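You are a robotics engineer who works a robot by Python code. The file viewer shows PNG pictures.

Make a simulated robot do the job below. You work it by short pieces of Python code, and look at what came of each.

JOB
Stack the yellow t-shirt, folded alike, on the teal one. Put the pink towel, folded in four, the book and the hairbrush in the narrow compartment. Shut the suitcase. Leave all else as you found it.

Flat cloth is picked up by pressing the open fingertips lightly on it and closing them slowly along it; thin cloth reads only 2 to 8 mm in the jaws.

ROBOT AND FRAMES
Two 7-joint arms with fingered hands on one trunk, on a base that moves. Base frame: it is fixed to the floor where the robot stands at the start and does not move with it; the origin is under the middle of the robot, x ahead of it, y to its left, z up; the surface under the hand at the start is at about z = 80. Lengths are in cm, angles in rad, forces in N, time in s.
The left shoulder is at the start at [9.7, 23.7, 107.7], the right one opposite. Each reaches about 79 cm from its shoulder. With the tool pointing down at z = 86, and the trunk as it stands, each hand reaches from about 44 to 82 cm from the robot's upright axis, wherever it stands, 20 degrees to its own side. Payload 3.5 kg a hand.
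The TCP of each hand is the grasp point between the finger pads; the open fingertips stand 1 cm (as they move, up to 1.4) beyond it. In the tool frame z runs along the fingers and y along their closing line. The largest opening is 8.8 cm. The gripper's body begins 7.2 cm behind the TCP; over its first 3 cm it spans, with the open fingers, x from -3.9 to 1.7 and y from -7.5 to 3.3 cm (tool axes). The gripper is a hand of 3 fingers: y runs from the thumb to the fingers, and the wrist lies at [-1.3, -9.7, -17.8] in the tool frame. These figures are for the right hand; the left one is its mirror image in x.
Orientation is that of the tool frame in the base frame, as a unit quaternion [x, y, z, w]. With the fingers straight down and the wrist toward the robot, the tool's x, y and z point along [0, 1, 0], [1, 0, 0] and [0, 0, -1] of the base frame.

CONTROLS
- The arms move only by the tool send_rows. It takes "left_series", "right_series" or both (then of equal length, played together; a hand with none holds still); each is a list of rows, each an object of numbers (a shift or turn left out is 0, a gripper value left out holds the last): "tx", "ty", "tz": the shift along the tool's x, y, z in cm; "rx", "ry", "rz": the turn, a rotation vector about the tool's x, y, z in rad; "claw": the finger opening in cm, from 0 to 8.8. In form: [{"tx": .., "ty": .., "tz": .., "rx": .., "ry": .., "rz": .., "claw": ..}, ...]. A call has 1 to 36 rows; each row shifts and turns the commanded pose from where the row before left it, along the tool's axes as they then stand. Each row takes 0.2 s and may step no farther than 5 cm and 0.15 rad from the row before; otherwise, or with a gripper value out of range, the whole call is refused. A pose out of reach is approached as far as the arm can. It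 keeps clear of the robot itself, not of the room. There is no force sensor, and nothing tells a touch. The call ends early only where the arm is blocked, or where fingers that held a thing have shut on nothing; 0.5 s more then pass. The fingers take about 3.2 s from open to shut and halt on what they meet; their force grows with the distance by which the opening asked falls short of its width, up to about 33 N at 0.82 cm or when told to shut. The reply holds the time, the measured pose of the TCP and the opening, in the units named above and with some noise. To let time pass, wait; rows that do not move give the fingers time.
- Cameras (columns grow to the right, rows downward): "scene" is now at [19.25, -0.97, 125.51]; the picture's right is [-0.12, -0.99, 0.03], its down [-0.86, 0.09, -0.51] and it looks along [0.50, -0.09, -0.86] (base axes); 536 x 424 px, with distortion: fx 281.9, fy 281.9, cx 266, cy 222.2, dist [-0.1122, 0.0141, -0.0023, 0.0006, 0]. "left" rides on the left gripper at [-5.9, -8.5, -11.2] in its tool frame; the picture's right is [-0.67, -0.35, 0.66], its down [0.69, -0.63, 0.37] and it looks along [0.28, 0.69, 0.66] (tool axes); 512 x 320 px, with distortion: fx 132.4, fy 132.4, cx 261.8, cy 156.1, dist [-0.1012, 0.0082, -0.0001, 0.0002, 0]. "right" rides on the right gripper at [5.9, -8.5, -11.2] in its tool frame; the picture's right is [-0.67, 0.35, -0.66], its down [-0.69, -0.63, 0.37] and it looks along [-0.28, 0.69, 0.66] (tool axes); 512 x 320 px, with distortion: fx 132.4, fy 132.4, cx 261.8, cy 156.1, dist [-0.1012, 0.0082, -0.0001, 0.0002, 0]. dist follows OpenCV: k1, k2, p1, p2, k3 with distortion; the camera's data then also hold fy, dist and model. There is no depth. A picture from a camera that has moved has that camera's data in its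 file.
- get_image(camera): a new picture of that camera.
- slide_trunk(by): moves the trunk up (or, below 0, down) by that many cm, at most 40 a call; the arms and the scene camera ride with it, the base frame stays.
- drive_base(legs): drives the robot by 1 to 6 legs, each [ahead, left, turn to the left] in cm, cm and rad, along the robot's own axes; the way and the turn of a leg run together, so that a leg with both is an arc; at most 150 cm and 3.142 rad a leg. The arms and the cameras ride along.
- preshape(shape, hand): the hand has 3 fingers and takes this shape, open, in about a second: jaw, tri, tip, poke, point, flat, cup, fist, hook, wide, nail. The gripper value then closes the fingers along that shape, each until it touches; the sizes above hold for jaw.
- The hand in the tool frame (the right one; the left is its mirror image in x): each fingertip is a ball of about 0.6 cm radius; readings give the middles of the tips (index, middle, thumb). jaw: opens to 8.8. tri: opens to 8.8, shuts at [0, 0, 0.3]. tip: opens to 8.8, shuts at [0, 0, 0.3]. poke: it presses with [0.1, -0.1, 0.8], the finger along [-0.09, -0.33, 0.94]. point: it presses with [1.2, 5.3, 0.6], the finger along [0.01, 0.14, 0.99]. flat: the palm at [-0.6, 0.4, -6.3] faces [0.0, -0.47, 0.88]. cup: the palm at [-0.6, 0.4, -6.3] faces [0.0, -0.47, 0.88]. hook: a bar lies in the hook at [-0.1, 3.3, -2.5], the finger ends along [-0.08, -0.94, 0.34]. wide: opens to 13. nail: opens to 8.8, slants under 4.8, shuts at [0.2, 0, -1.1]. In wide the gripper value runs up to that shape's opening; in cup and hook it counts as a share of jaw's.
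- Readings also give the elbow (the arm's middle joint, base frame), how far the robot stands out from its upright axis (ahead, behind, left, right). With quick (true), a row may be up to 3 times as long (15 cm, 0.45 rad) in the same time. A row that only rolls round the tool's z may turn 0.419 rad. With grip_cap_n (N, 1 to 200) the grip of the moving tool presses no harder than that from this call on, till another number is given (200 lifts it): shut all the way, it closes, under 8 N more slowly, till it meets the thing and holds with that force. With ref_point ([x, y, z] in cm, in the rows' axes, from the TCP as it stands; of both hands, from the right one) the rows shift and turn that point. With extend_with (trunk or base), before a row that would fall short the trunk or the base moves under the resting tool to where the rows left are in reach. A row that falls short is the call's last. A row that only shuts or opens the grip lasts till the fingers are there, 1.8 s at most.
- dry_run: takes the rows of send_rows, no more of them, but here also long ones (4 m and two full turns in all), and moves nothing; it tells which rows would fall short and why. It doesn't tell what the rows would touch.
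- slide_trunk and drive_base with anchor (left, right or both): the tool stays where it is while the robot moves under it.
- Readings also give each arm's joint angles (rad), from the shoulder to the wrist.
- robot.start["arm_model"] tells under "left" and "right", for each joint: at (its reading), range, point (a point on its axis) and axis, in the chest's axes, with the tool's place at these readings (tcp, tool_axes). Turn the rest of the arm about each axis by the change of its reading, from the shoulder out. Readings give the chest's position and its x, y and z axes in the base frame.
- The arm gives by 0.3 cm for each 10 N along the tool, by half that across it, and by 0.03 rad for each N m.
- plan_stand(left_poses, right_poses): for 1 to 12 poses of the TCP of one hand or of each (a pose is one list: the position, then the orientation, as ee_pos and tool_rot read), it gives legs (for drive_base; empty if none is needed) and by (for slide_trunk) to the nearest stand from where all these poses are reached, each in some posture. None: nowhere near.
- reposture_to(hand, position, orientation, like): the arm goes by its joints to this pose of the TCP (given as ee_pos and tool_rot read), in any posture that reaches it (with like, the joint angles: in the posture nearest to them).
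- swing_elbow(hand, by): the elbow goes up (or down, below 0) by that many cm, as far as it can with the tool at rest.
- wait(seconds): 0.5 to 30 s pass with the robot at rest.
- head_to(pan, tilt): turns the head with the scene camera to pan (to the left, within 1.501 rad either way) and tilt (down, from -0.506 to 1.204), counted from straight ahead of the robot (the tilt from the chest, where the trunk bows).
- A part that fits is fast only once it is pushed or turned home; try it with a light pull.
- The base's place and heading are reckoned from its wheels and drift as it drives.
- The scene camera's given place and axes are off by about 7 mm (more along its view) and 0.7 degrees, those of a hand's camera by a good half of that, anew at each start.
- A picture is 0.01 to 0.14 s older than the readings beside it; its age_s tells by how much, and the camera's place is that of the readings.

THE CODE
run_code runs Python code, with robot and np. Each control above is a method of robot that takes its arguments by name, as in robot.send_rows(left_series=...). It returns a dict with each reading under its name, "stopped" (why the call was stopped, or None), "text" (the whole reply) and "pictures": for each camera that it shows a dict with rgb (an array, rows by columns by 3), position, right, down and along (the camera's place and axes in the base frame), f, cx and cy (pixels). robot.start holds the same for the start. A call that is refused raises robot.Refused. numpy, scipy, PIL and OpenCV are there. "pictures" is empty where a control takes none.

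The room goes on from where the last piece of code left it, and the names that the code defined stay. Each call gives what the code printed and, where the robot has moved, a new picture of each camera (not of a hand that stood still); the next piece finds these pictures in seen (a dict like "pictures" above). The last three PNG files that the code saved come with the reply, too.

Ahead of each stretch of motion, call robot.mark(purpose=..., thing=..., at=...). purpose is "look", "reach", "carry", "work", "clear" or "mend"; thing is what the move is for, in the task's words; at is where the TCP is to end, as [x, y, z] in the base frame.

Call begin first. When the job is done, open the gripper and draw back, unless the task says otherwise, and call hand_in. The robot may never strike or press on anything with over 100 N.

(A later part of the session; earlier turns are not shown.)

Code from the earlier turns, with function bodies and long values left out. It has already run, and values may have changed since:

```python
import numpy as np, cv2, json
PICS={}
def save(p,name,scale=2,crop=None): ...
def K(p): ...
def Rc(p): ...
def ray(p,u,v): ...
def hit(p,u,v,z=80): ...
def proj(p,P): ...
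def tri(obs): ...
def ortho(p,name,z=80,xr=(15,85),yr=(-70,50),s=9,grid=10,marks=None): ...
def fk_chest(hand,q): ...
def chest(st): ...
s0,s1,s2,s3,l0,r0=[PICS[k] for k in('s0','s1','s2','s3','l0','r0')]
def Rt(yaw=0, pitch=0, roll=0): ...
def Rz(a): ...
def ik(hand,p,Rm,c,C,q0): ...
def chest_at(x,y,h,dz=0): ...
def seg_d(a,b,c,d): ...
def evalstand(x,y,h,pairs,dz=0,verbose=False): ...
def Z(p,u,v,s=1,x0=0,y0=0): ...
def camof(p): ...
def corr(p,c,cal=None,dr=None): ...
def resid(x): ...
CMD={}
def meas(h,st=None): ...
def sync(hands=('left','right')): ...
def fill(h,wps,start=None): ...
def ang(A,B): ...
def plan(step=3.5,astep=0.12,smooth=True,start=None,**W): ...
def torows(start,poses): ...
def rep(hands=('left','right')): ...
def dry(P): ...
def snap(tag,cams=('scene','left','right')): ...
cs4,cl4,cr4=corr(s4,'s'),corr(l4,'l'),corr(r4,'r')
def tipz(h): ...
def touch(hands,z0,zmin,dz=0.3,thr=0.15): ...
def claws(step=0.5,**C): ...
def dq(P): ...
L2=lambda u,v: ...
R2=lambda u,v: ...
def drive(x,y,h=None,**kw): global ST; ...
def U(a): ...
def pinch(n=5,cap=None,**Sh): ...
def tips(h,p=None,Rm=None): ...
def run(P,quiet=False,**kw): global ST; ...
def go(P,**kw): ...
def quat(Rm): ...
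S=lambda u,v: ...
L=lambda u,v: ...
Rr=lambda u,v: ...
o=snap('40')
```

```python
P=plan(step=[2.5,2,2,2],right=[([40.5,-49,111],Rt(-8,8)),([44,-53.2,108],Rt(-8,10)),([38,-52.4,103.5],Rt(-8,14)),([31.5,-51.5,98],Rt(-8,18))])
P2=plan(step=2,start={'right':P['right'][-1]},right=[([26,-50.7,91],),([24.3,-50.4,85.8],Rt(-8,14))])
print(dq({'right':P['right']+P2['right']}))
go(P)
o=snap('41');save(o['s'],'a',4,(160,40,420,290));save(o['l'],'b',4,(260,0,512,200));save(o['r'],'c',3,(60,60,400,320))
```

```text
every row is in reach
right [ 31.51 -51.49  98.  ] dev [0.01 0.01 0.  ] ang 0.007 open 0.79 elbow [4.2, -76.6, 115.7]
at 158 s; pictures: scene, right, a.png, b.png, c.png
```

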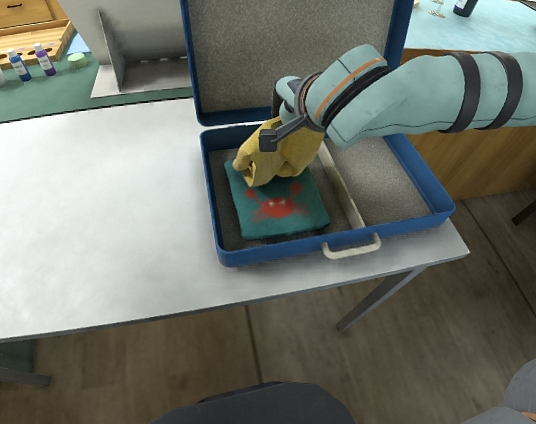

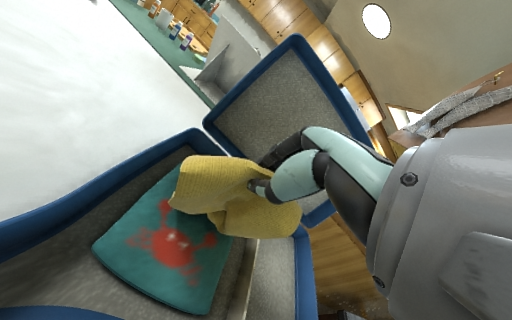

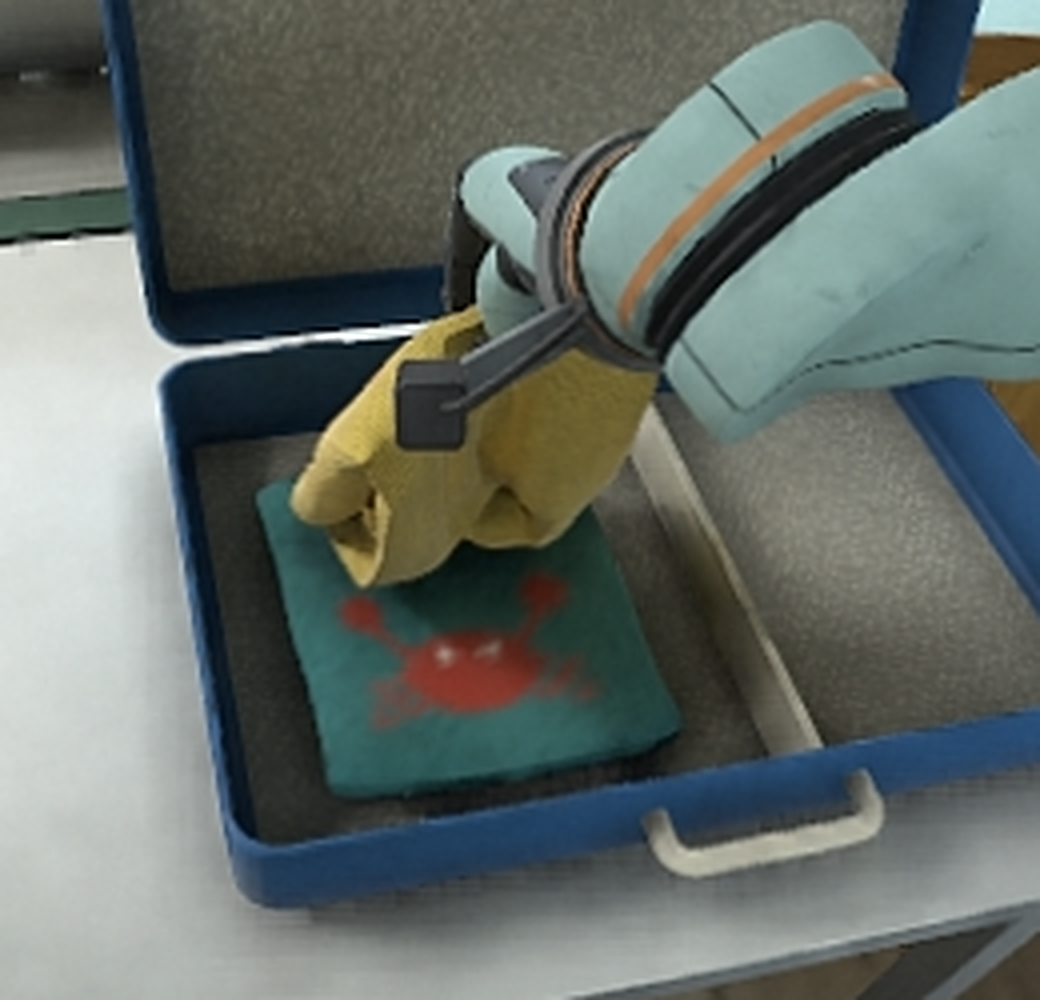

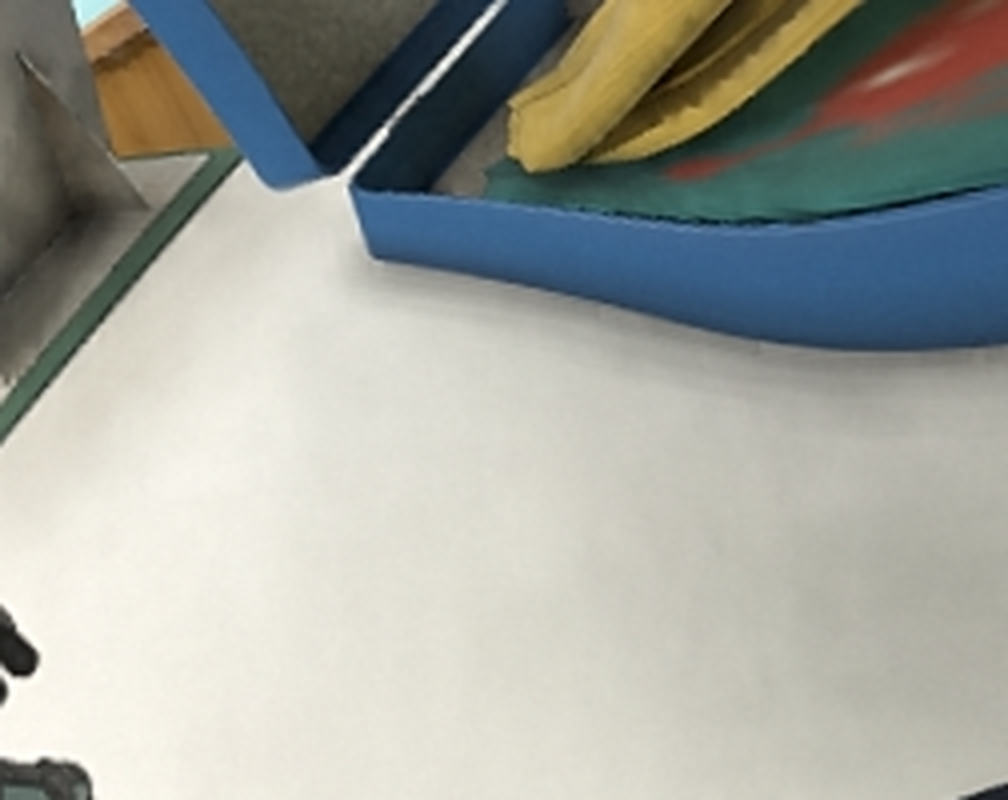

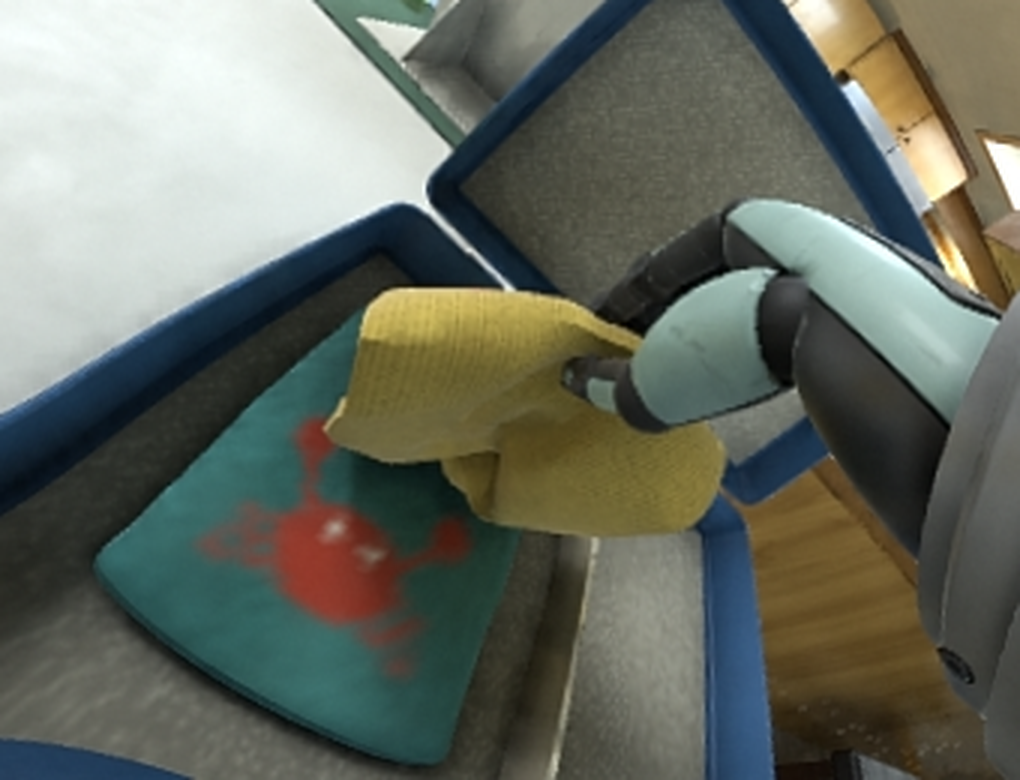

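```python
go(plan(step=1.8,right=[([26.3,-50.7,91.5],),([24.3,-50.4,86.0],Rt(-8,14))]))
o=snap('42');save(o['s'],'a',4,(160,60,420,300));save(o['l'],'b',4,(340,0,512,120));save(o['r'],'c',3,(60,20,400,320))
```

```text
right [ 24.29 -50.45  85.99] dev [-0.01 -0.05 -0.01] ang 0.004 open 0.77 elbow [5.1, -76.9, 109.3]
at 161 s; pictures: scene, right, a.png, b.png, c.png
```

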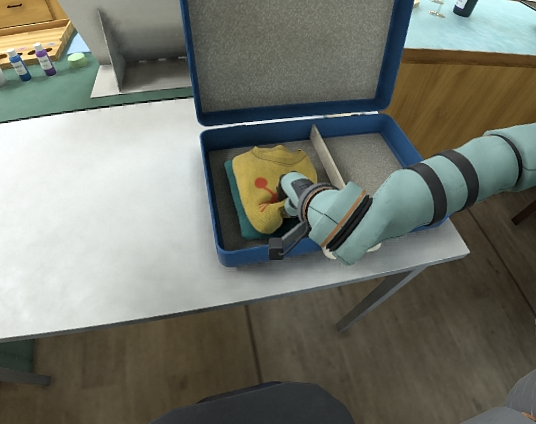

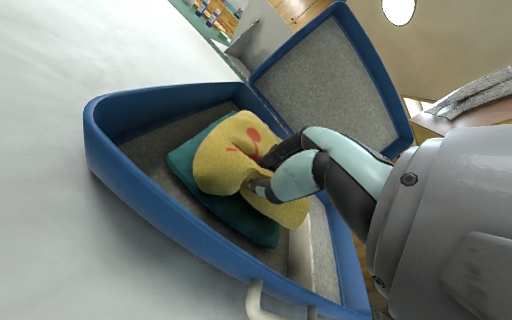

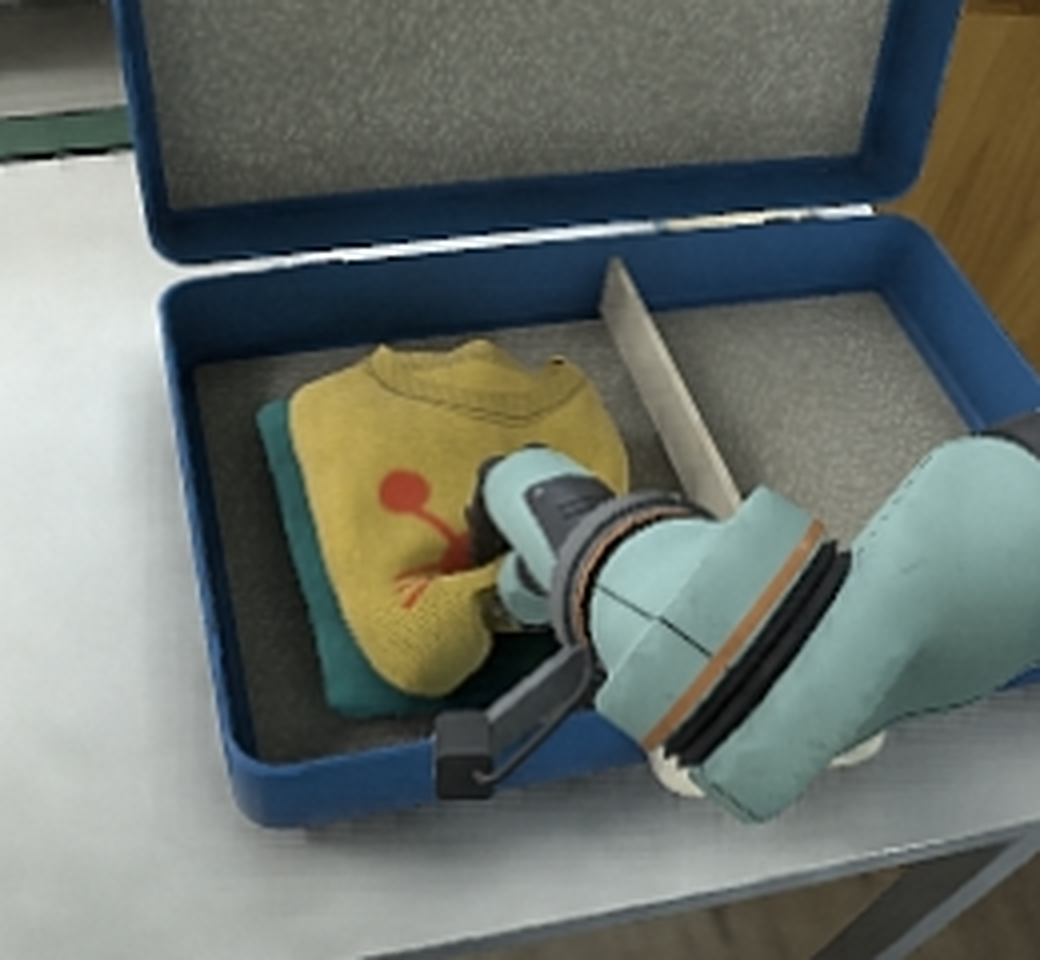

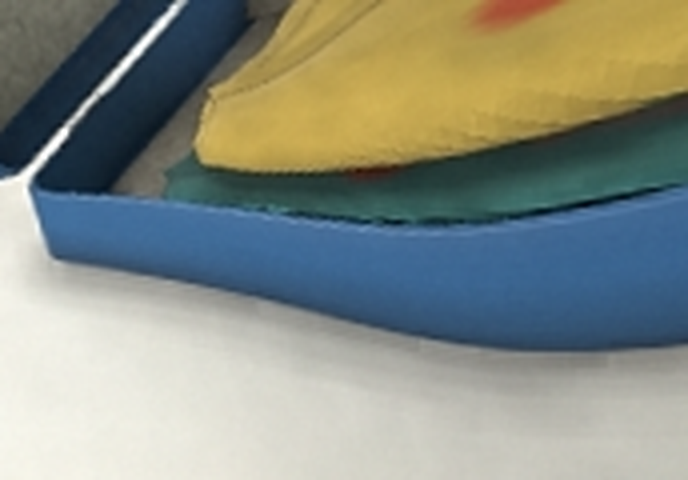

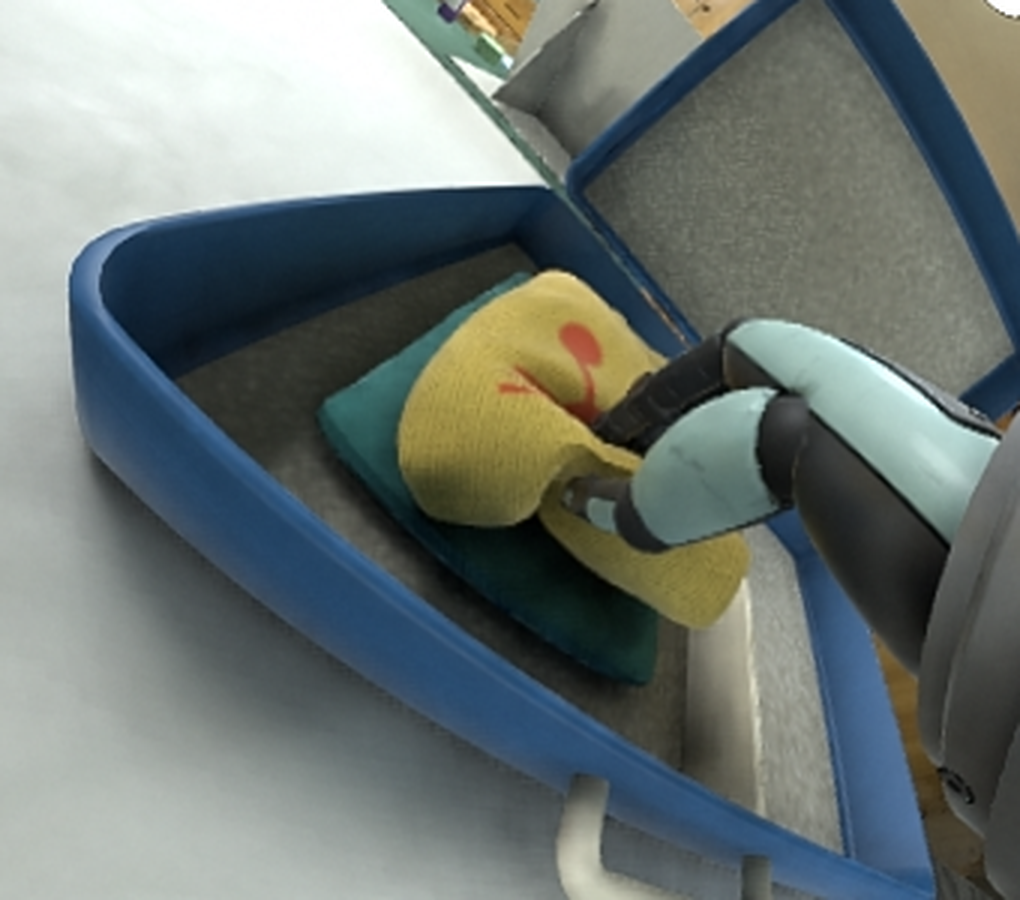

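```python
go(plan(step=0.8,right=[([23.6,-49.6,85.3],)]))
robot.mark(purpose="clear",thing="yellow t-shirt",at=[24,-62,101])
run(claws(step=1,right=4.5),quiet=True)
go(plan(step=[1.2,3],right=[([23.2,-49.6,89.5],Rt(-8,8)),([24,-64,100],Rt(-8,0))]))
o=snap('43');save(o['s'],'a',5,(180,100,380,280));save(o['l'],'b',4,(340,0,512,120));save(o['r'],'c',3,(20,20,360,320))
```

```text
right [ 23.62 -49.65  85.31] dev [ 0.02 -0.05  0.01] ang 0.004 open 0.77 elbow [5.8, -76.3, 108.4]
right [ 23.93 -64.02  99.92] dev [-0.07 -0.02 -0.08] ang 0.006 open 4.45 elbow [-8.9, -81.6, 117.6]
at 167 s; pictures: scene, right, a.png, b.png, c.png
```

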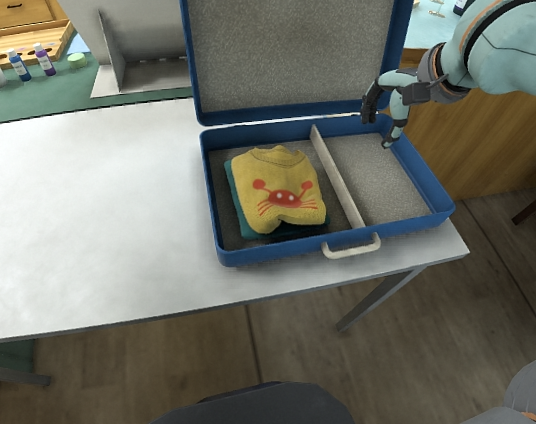

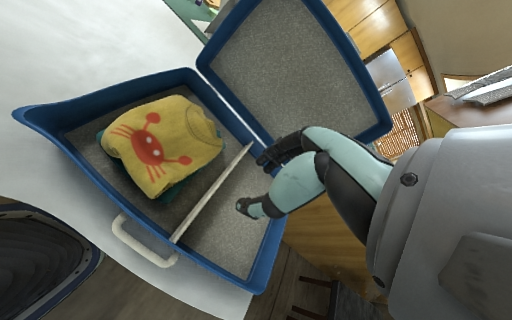

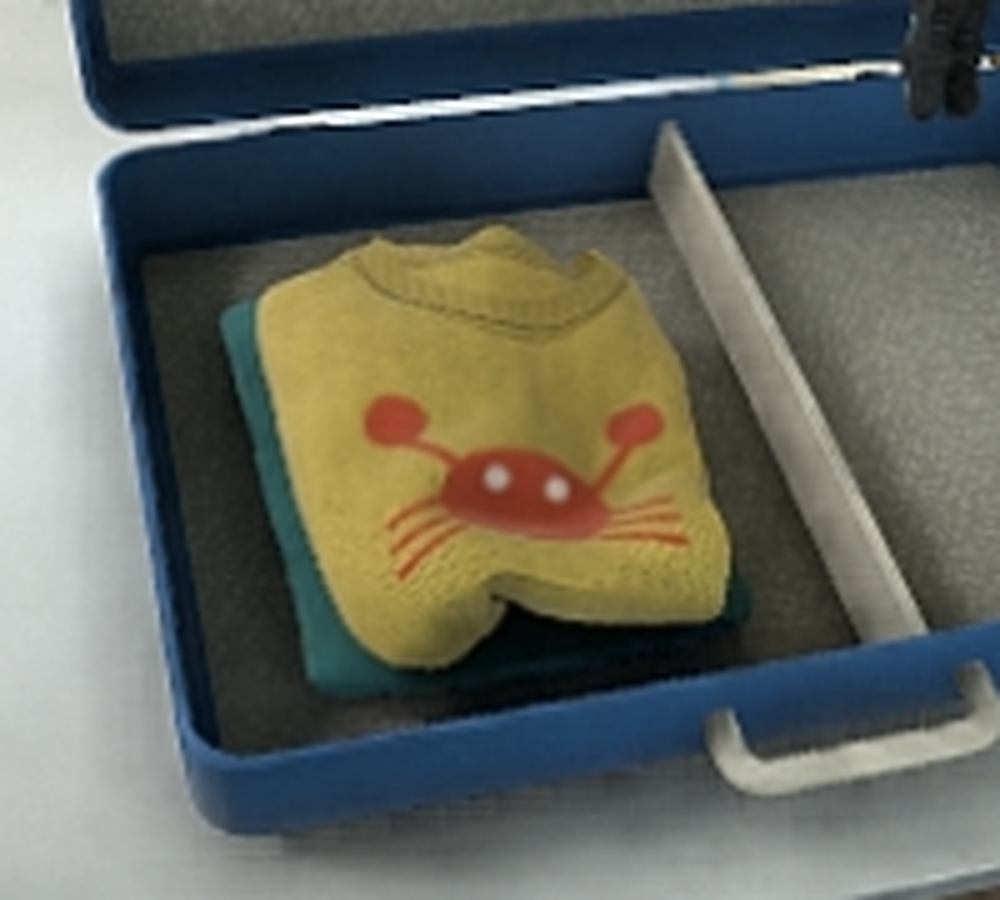

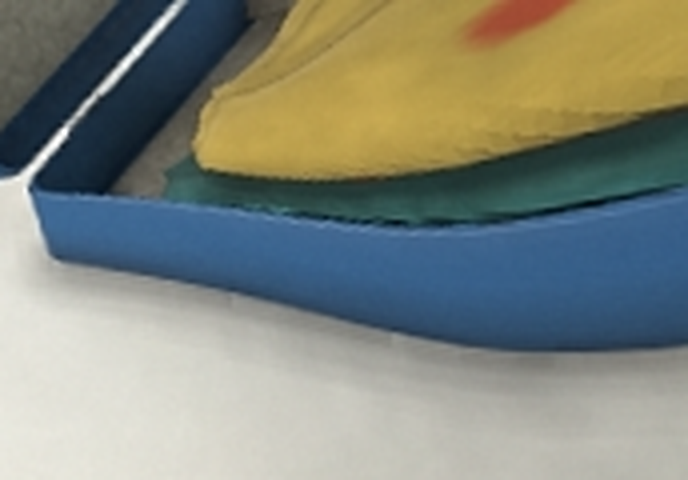

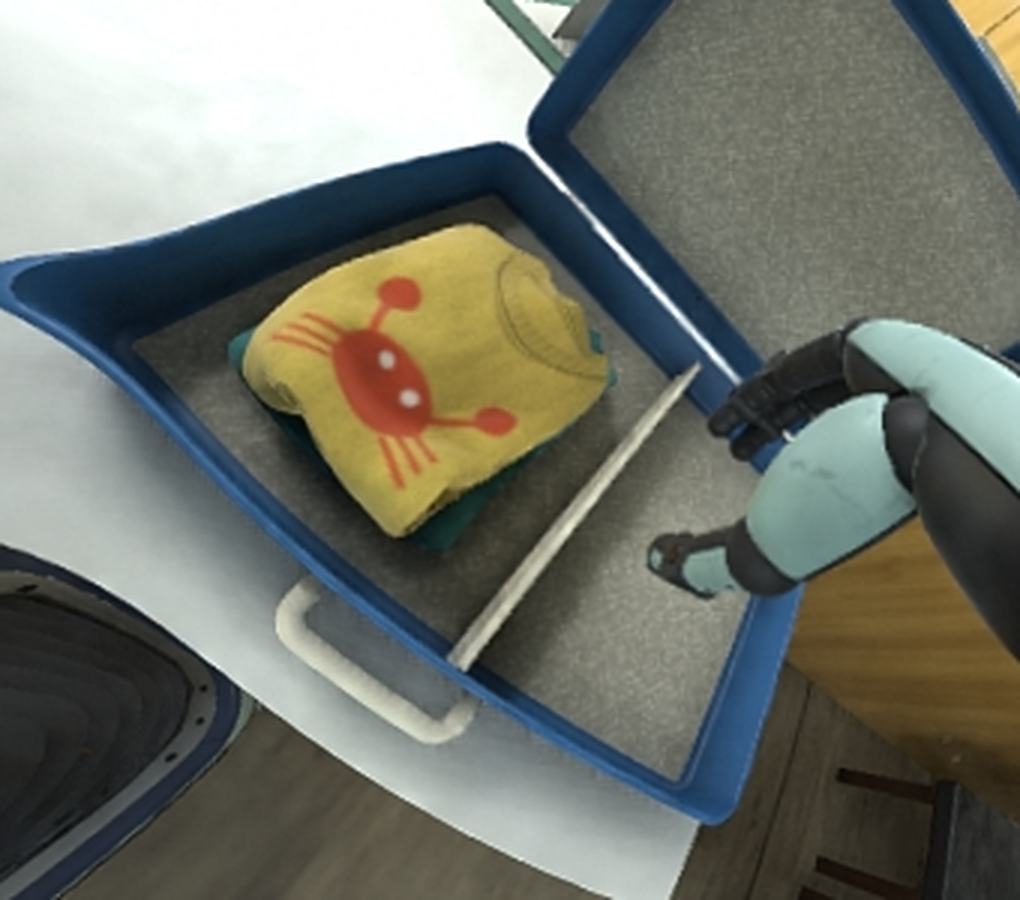

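```python
S=lambda u,v:Z(o['s'],u,v,5,180,100);Rr=lambda u,v:Z(o['r'],u,v,3,20,20)
for n,ob in dict(eyeL=[S(496,476),Rr(387,359)],eyeR=[S(557,489),Rr(409,398)],clawL=[S(394,420),Rr(399,294)],clawR=[S(636,425),Rr(494,421)],colL=[S(378,238),Rr(518,250)],colR=[S(590,250),Rr(608,365)],neck=[S(530,338),Rr(512,325)],legL=[S(402,577),Rr(273,338)],legR=[S(688,541),Rr(402,488)],nr=[S(722,615),Rr(398,535)],dent=[S(497,597),Rr(300,412)],tealNR=[S(748,615),Rr(442,549)],tealNL=[S(312,690),Rr(229,348)],
 divF=[S(668,121),Rr(698,366)],divN=[S(925,632),Rr(458,668)]).items():
    X,e=tri(ob);print(n,np.round(X,1),e)
ortho(o['s'],'a',z=85.5,xr=(10,55),yr=(-85,-30),s=18,grid=5);ortho(o['r'],'b',z=85.5,xr=(10,55),yr=(-85,-30),s=18,grid=5)
```

```text
eyeL [ 26.3 -50.   87.2] [0.3, 0.4]
eyeR [ 25.5 -52.1  86.5] [0.3, 0.3]
clawL [ 30.  -47.6  87. ] [0.5, 0.5]
clawR [ 27.3 -56.4  86.3] [0.4, 0.4]
colL [ 38.  -50.2  88.1] [1.2, 1.1]
colR [ 38.1 -60.3  84.3] [1.5, 1.3]
neck [ 31.9 -53.7  88. ] [2.2, 2.2]
legL [ 23.8 -45.4  86.7] [0.1, 0.1]
legR [ 21.2 -55.   87.5] [0.4, 0.5]
nr [ 19.5 -56.1  84.6] [0.1, 0.1]
dent [ 22.1 -48.5  85.8] [1.8, 2.1]
tealNR [ 20.4 -58.5  82.1] [0.2, 0.2]
tealNL [ 23.3 -41.9  82. ] [0.4, 0.4]
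divF [ 44.4 -67.5  84.9] [1.0, 0.8]
divN [ 15.4 -61.9  86.1] [1.2, 1.5]
at 167 s; pictures: a.png, b.png
```

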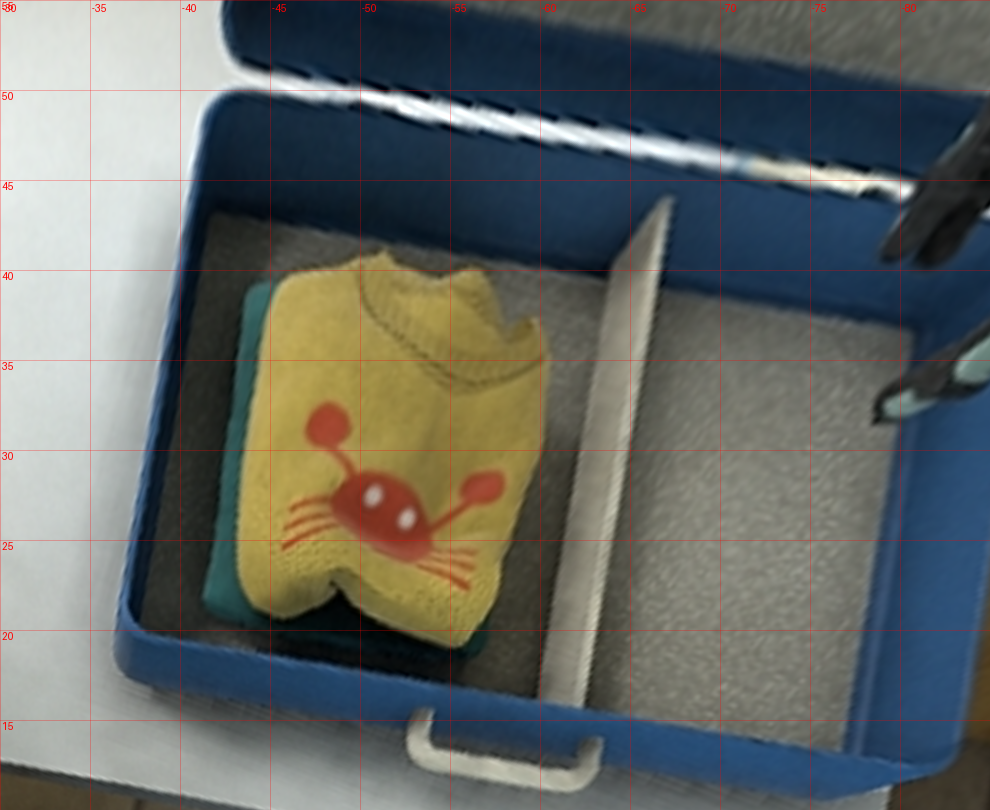

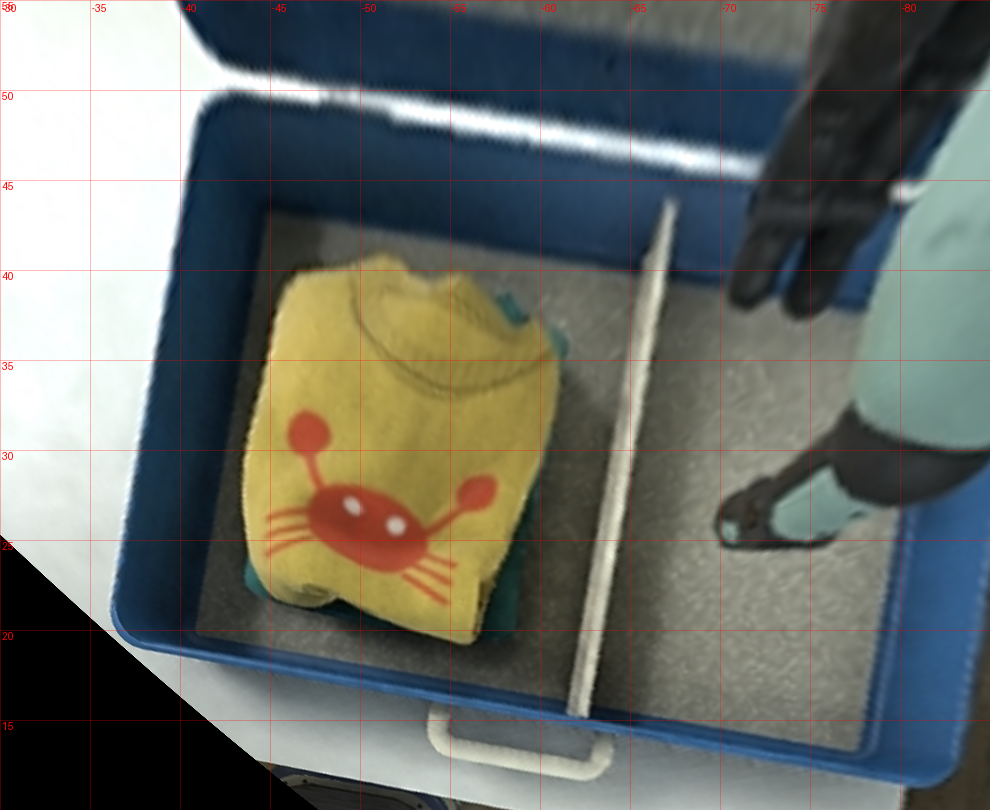

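```python
robot.mark(purpose="work",thing="yellow t-shirt",at=[28,-52,81.5])
ST=robot.preshape(shape='flat',hand='right');print(ST['right_fingertips'],ST['right_opening'])
CMD['right']=(CMD['right'][0],CMD['right'][1],8.8)
Rp=Rt(-8,15)
print([np.round(Rp@np.array(t),1) for t in ST['right_fingertips']],np.round(Rp@[-0.6,0.4,-6.3],1),np.round(Rp@[5.9,-8.5,-11.2],1),np.round(Rp@[-1.3,-9.7,-17.8],1))
go(plan(step=3,right=[([28,-52,90],Rp)]))
o=snap('44');save(o['s'],'a',4,(160,40,420,300));save(o['l'],'b',4,(300,0,512,160))
```

```text
[[0.95, 7.89, -1.93], [-0.93, 8.68, -1.45], [4.08, 4.42, -3.81]] 0.0
[array([ 7.2, -0.1,  3.9]), array([ 7.8, -2. ,  3.6]), array([3.8, 3.6, 4.8])] [-1.3 -0.4  6.2] [-10.2   7.4   8.6] [-14.    0.7  14.7]
right [ 28.01 -51.89  89.98] dev [ 0.01  0.11 -0.02] ang 0.003 open 8.06 elbow [4.0, -77.6, 111.2]
at 169 s; pictures: scene, right, a.png, b.png
```

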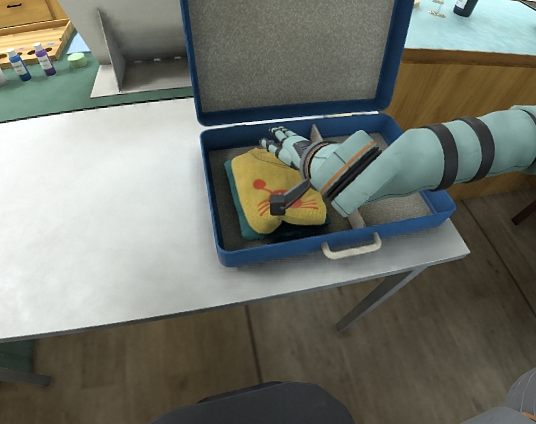

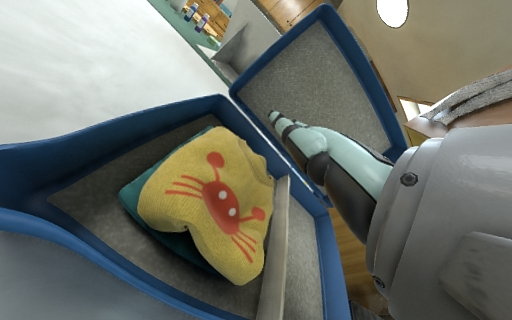

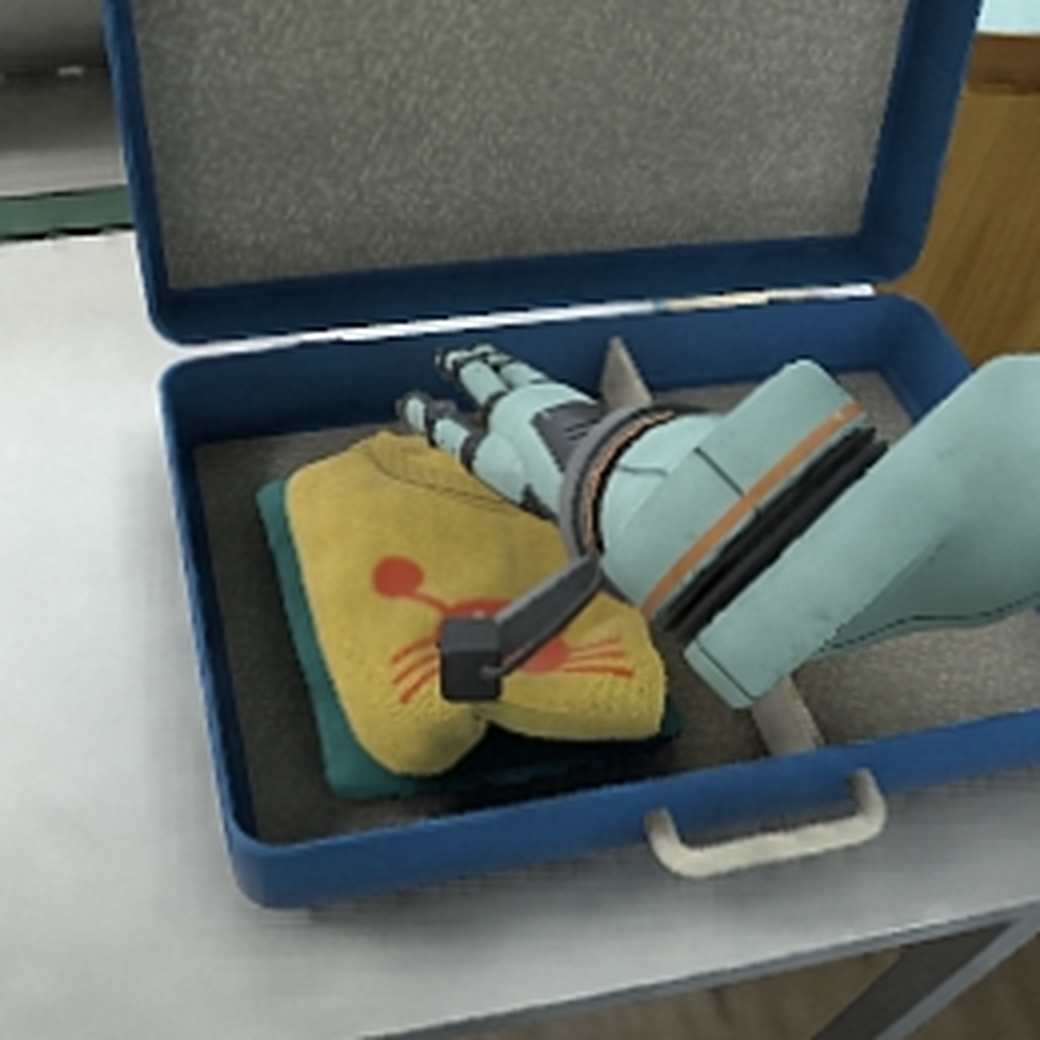

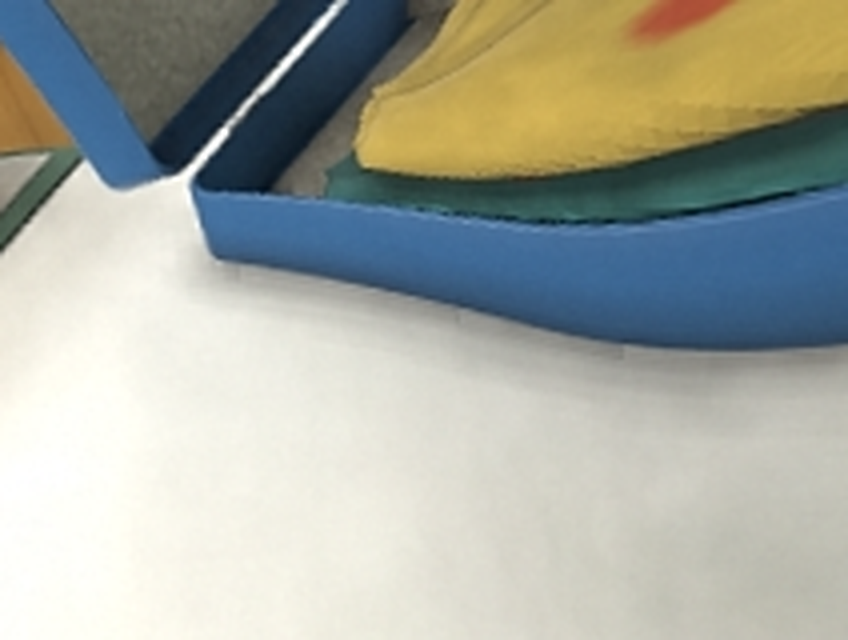

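```python
go(plan(step=[2,0.8],right=[([28.5,-52,85],Rt(-8,10)),([28.5,-52,81.9],)]))
o=snap('45',('scene',));save(o['s'],'b',4,(160,40,420,300))
go(plan(step=[1.5,2.5,0.8],right=[([27,-51.7,87],Rt(-8,6)),([19.2,-50,87],Rt(-8,2)),([19.2,-50,83.5],)]))
robot.mark(purpose="clear",thing="yellow t-shirt",at=[24,-58,100])
go(plan(step=[1.5,3.5],right=[([19.2,-50.3,88],),([24,-62,100],Rt(-8,0))]))
o=snap('46');save(o['s'],'a',5,(180,100,380,280));save(o['r'],'c',3,(20,20,360,320))
```

```text
right [ 28.51 -51.95  81.89] dev [ 0.01  0.05 -0.01] ang 0.004 open 8.06 elbow [5.2, -76.8, 106.9]
right [ 19.23 -49.91  83.44] dev [ 0.03  0.09 -0.06] ang 0.007 open 8.06 elbow [-3.5, -69.8, 84.4]
right [ 24.01 -62.03 100.02] dev [ 0.01 -0.03  0.02] ang 0.008 open 8.06 elbow [-0.4, -79.1, 99.8]
at 177 s; pictures: scene, right, b.png, a.png, c.png
```

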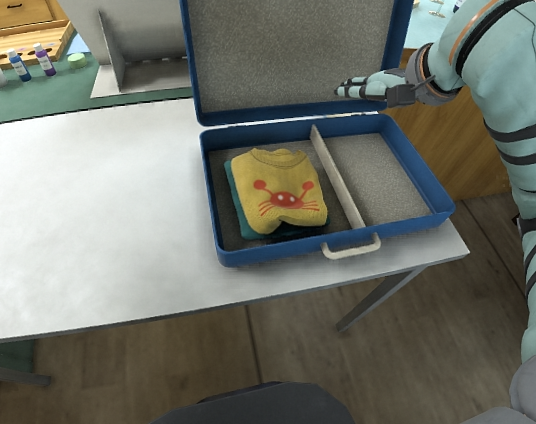

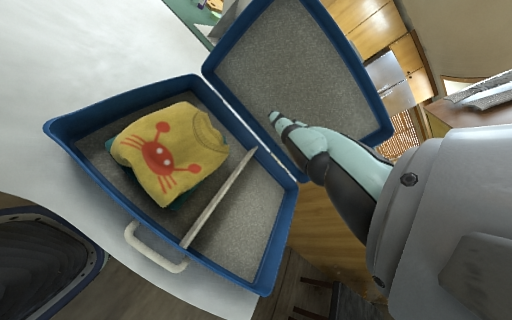

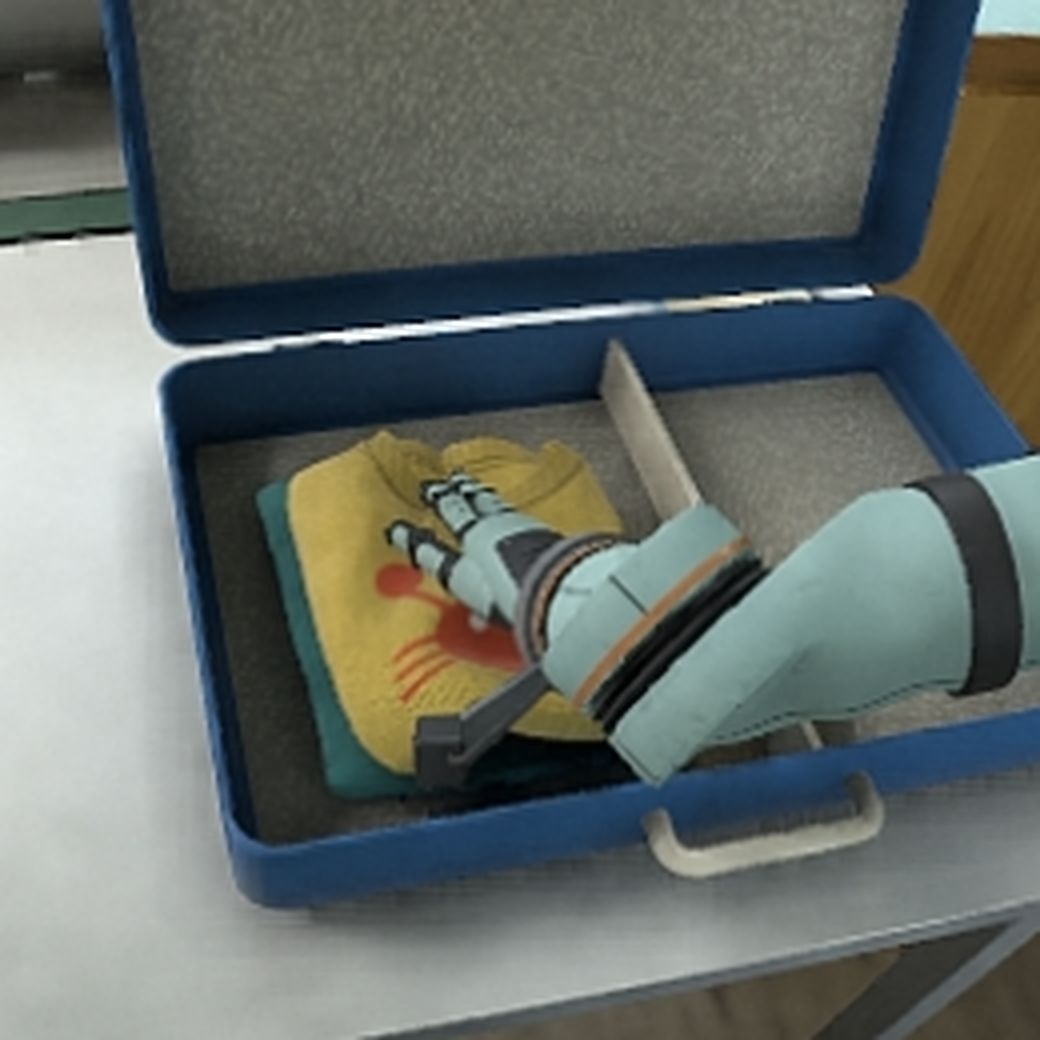

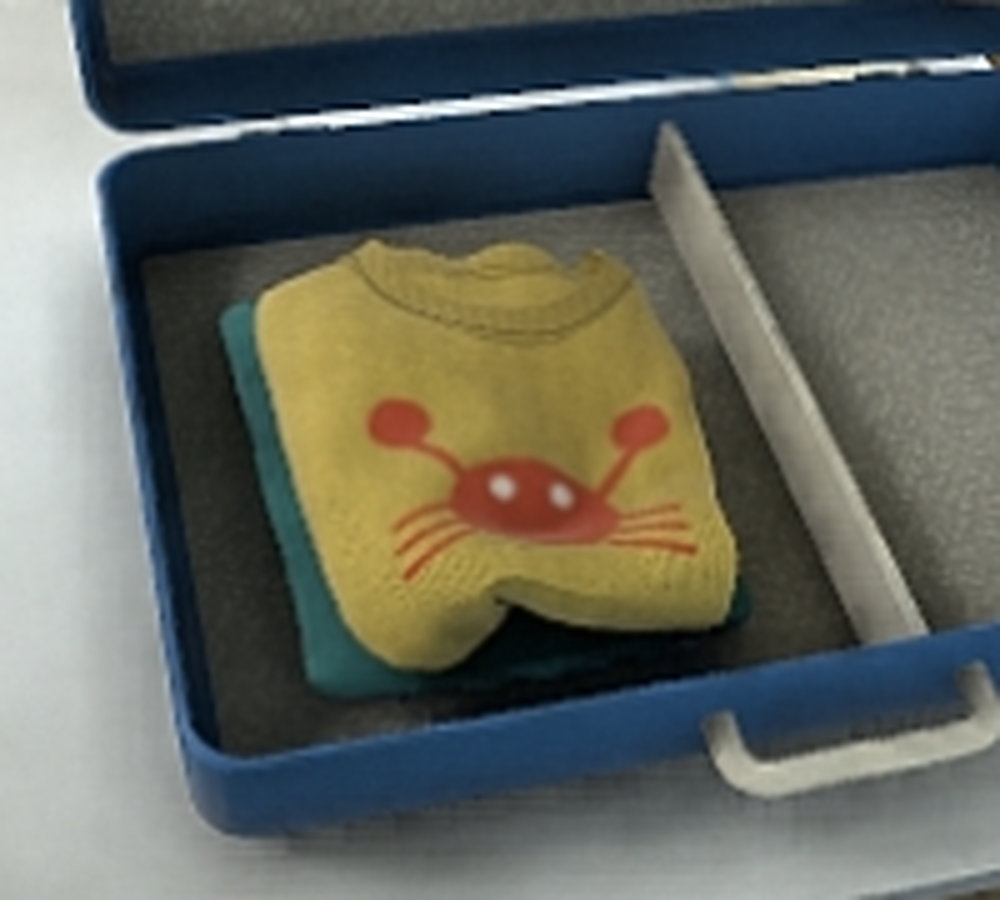

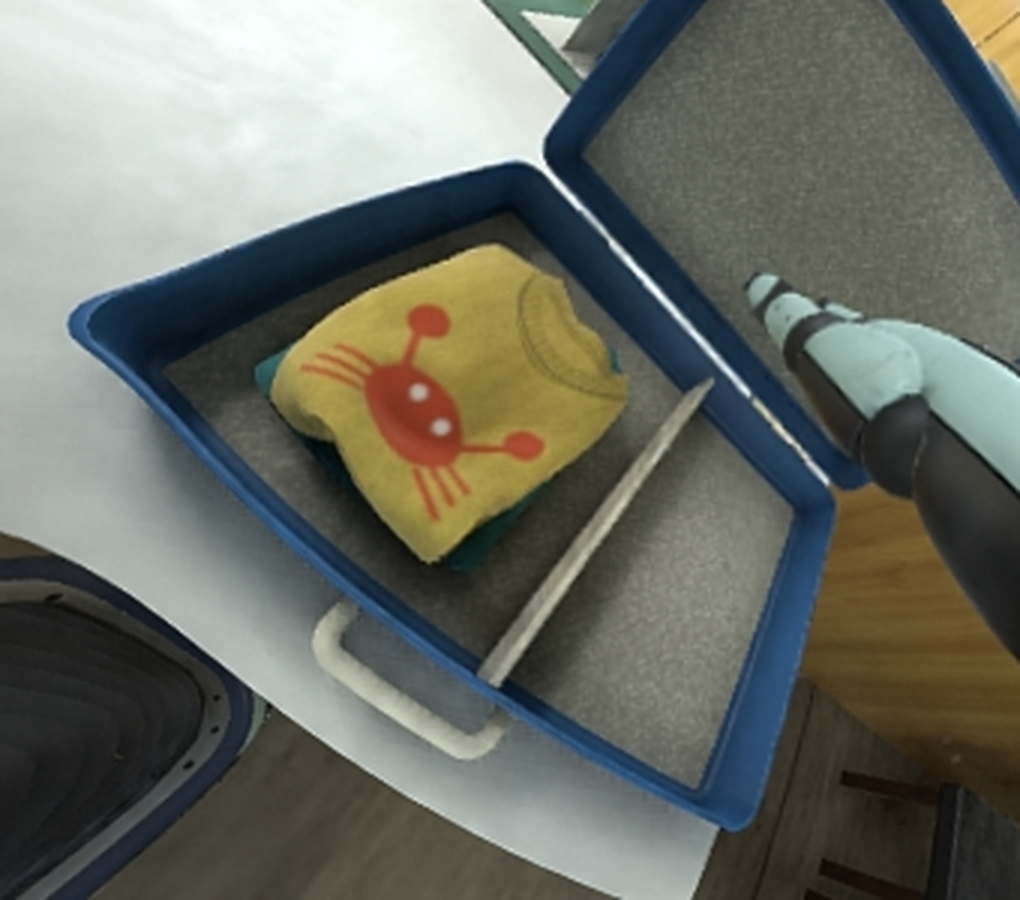

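```python
cs0,cs3,cl0,cr0=corr(s0,'s'),corr(s3,'s'),corr(l0,'l'),corr(r0,'r')
r39,l12,s20,l20,l36=PICS['r39'],PICS['l12'],PICS['s20'],PICS['l20'],PICS['l36']
for n,ob in dict(A=[Z(cs0,112,130,7,55,95),Z(cs3,581,312,2),Z(cl4,88,605,10,205,205),Z(s20,178,257,2)],
 B=[Z(cs0,793,178,7,55,95),Z(cs3,745,380,2),Z(cl4,443,105,10,205,205),Z(cl0,780,269,2.5),Z(cr0,491,173,2.5),Z(r39,286,155,3,60,60)],
 C=[Z(cs0,245,615,7,55,95),Z(cs3,570,436,2),Z(cl4,560,935,10,205,205),Z(cl0,765,431,2.5),Z(s20,243,370,2)],
 potbase=[Z(cs3,292,375,2),Z(cl0,572,662,2.5)],cnt=[Z(cs3,287,497,2),Z(cl0,712,783,2.5)],cntfar=[Z(cs3,703,157,2),Z(cs0,222,30,2),Z(cl0,577,243,2.5),Z(cr0,585,25,2.5)]).items():
    X,e=tri(ob);print(n,np.round(X,1),e)
ortho(cs3,'a',z=90,xr=(15,110),yr=(10,100),s=10)
save(PICS['l34'],'b',9,(170,190,270,310));save(r39,'c',8,(30,40,170,140))
```

```text
A [80.3 39.7 81.4] [0.4, 1.3, 0.4, 1.1]
B [73.1 14.1 82.3] [0.7, 0.8, 0.4, 0.6, 1.4, 1.8]
C [56.8 29.2 82. ] [0.4, 0.6, 2.7, 0.3, 2.1]
potbase [46.1 60.4 88.8] [1.7, 1.5]
cnt [32.7 47.  88.4] [0.7, 0.8]
cntfar [110.   32.7  92.8] [2.7, 6.5, 1.1, 1.0]
at 177 s; pictures: a.png, b.png, c.png
```

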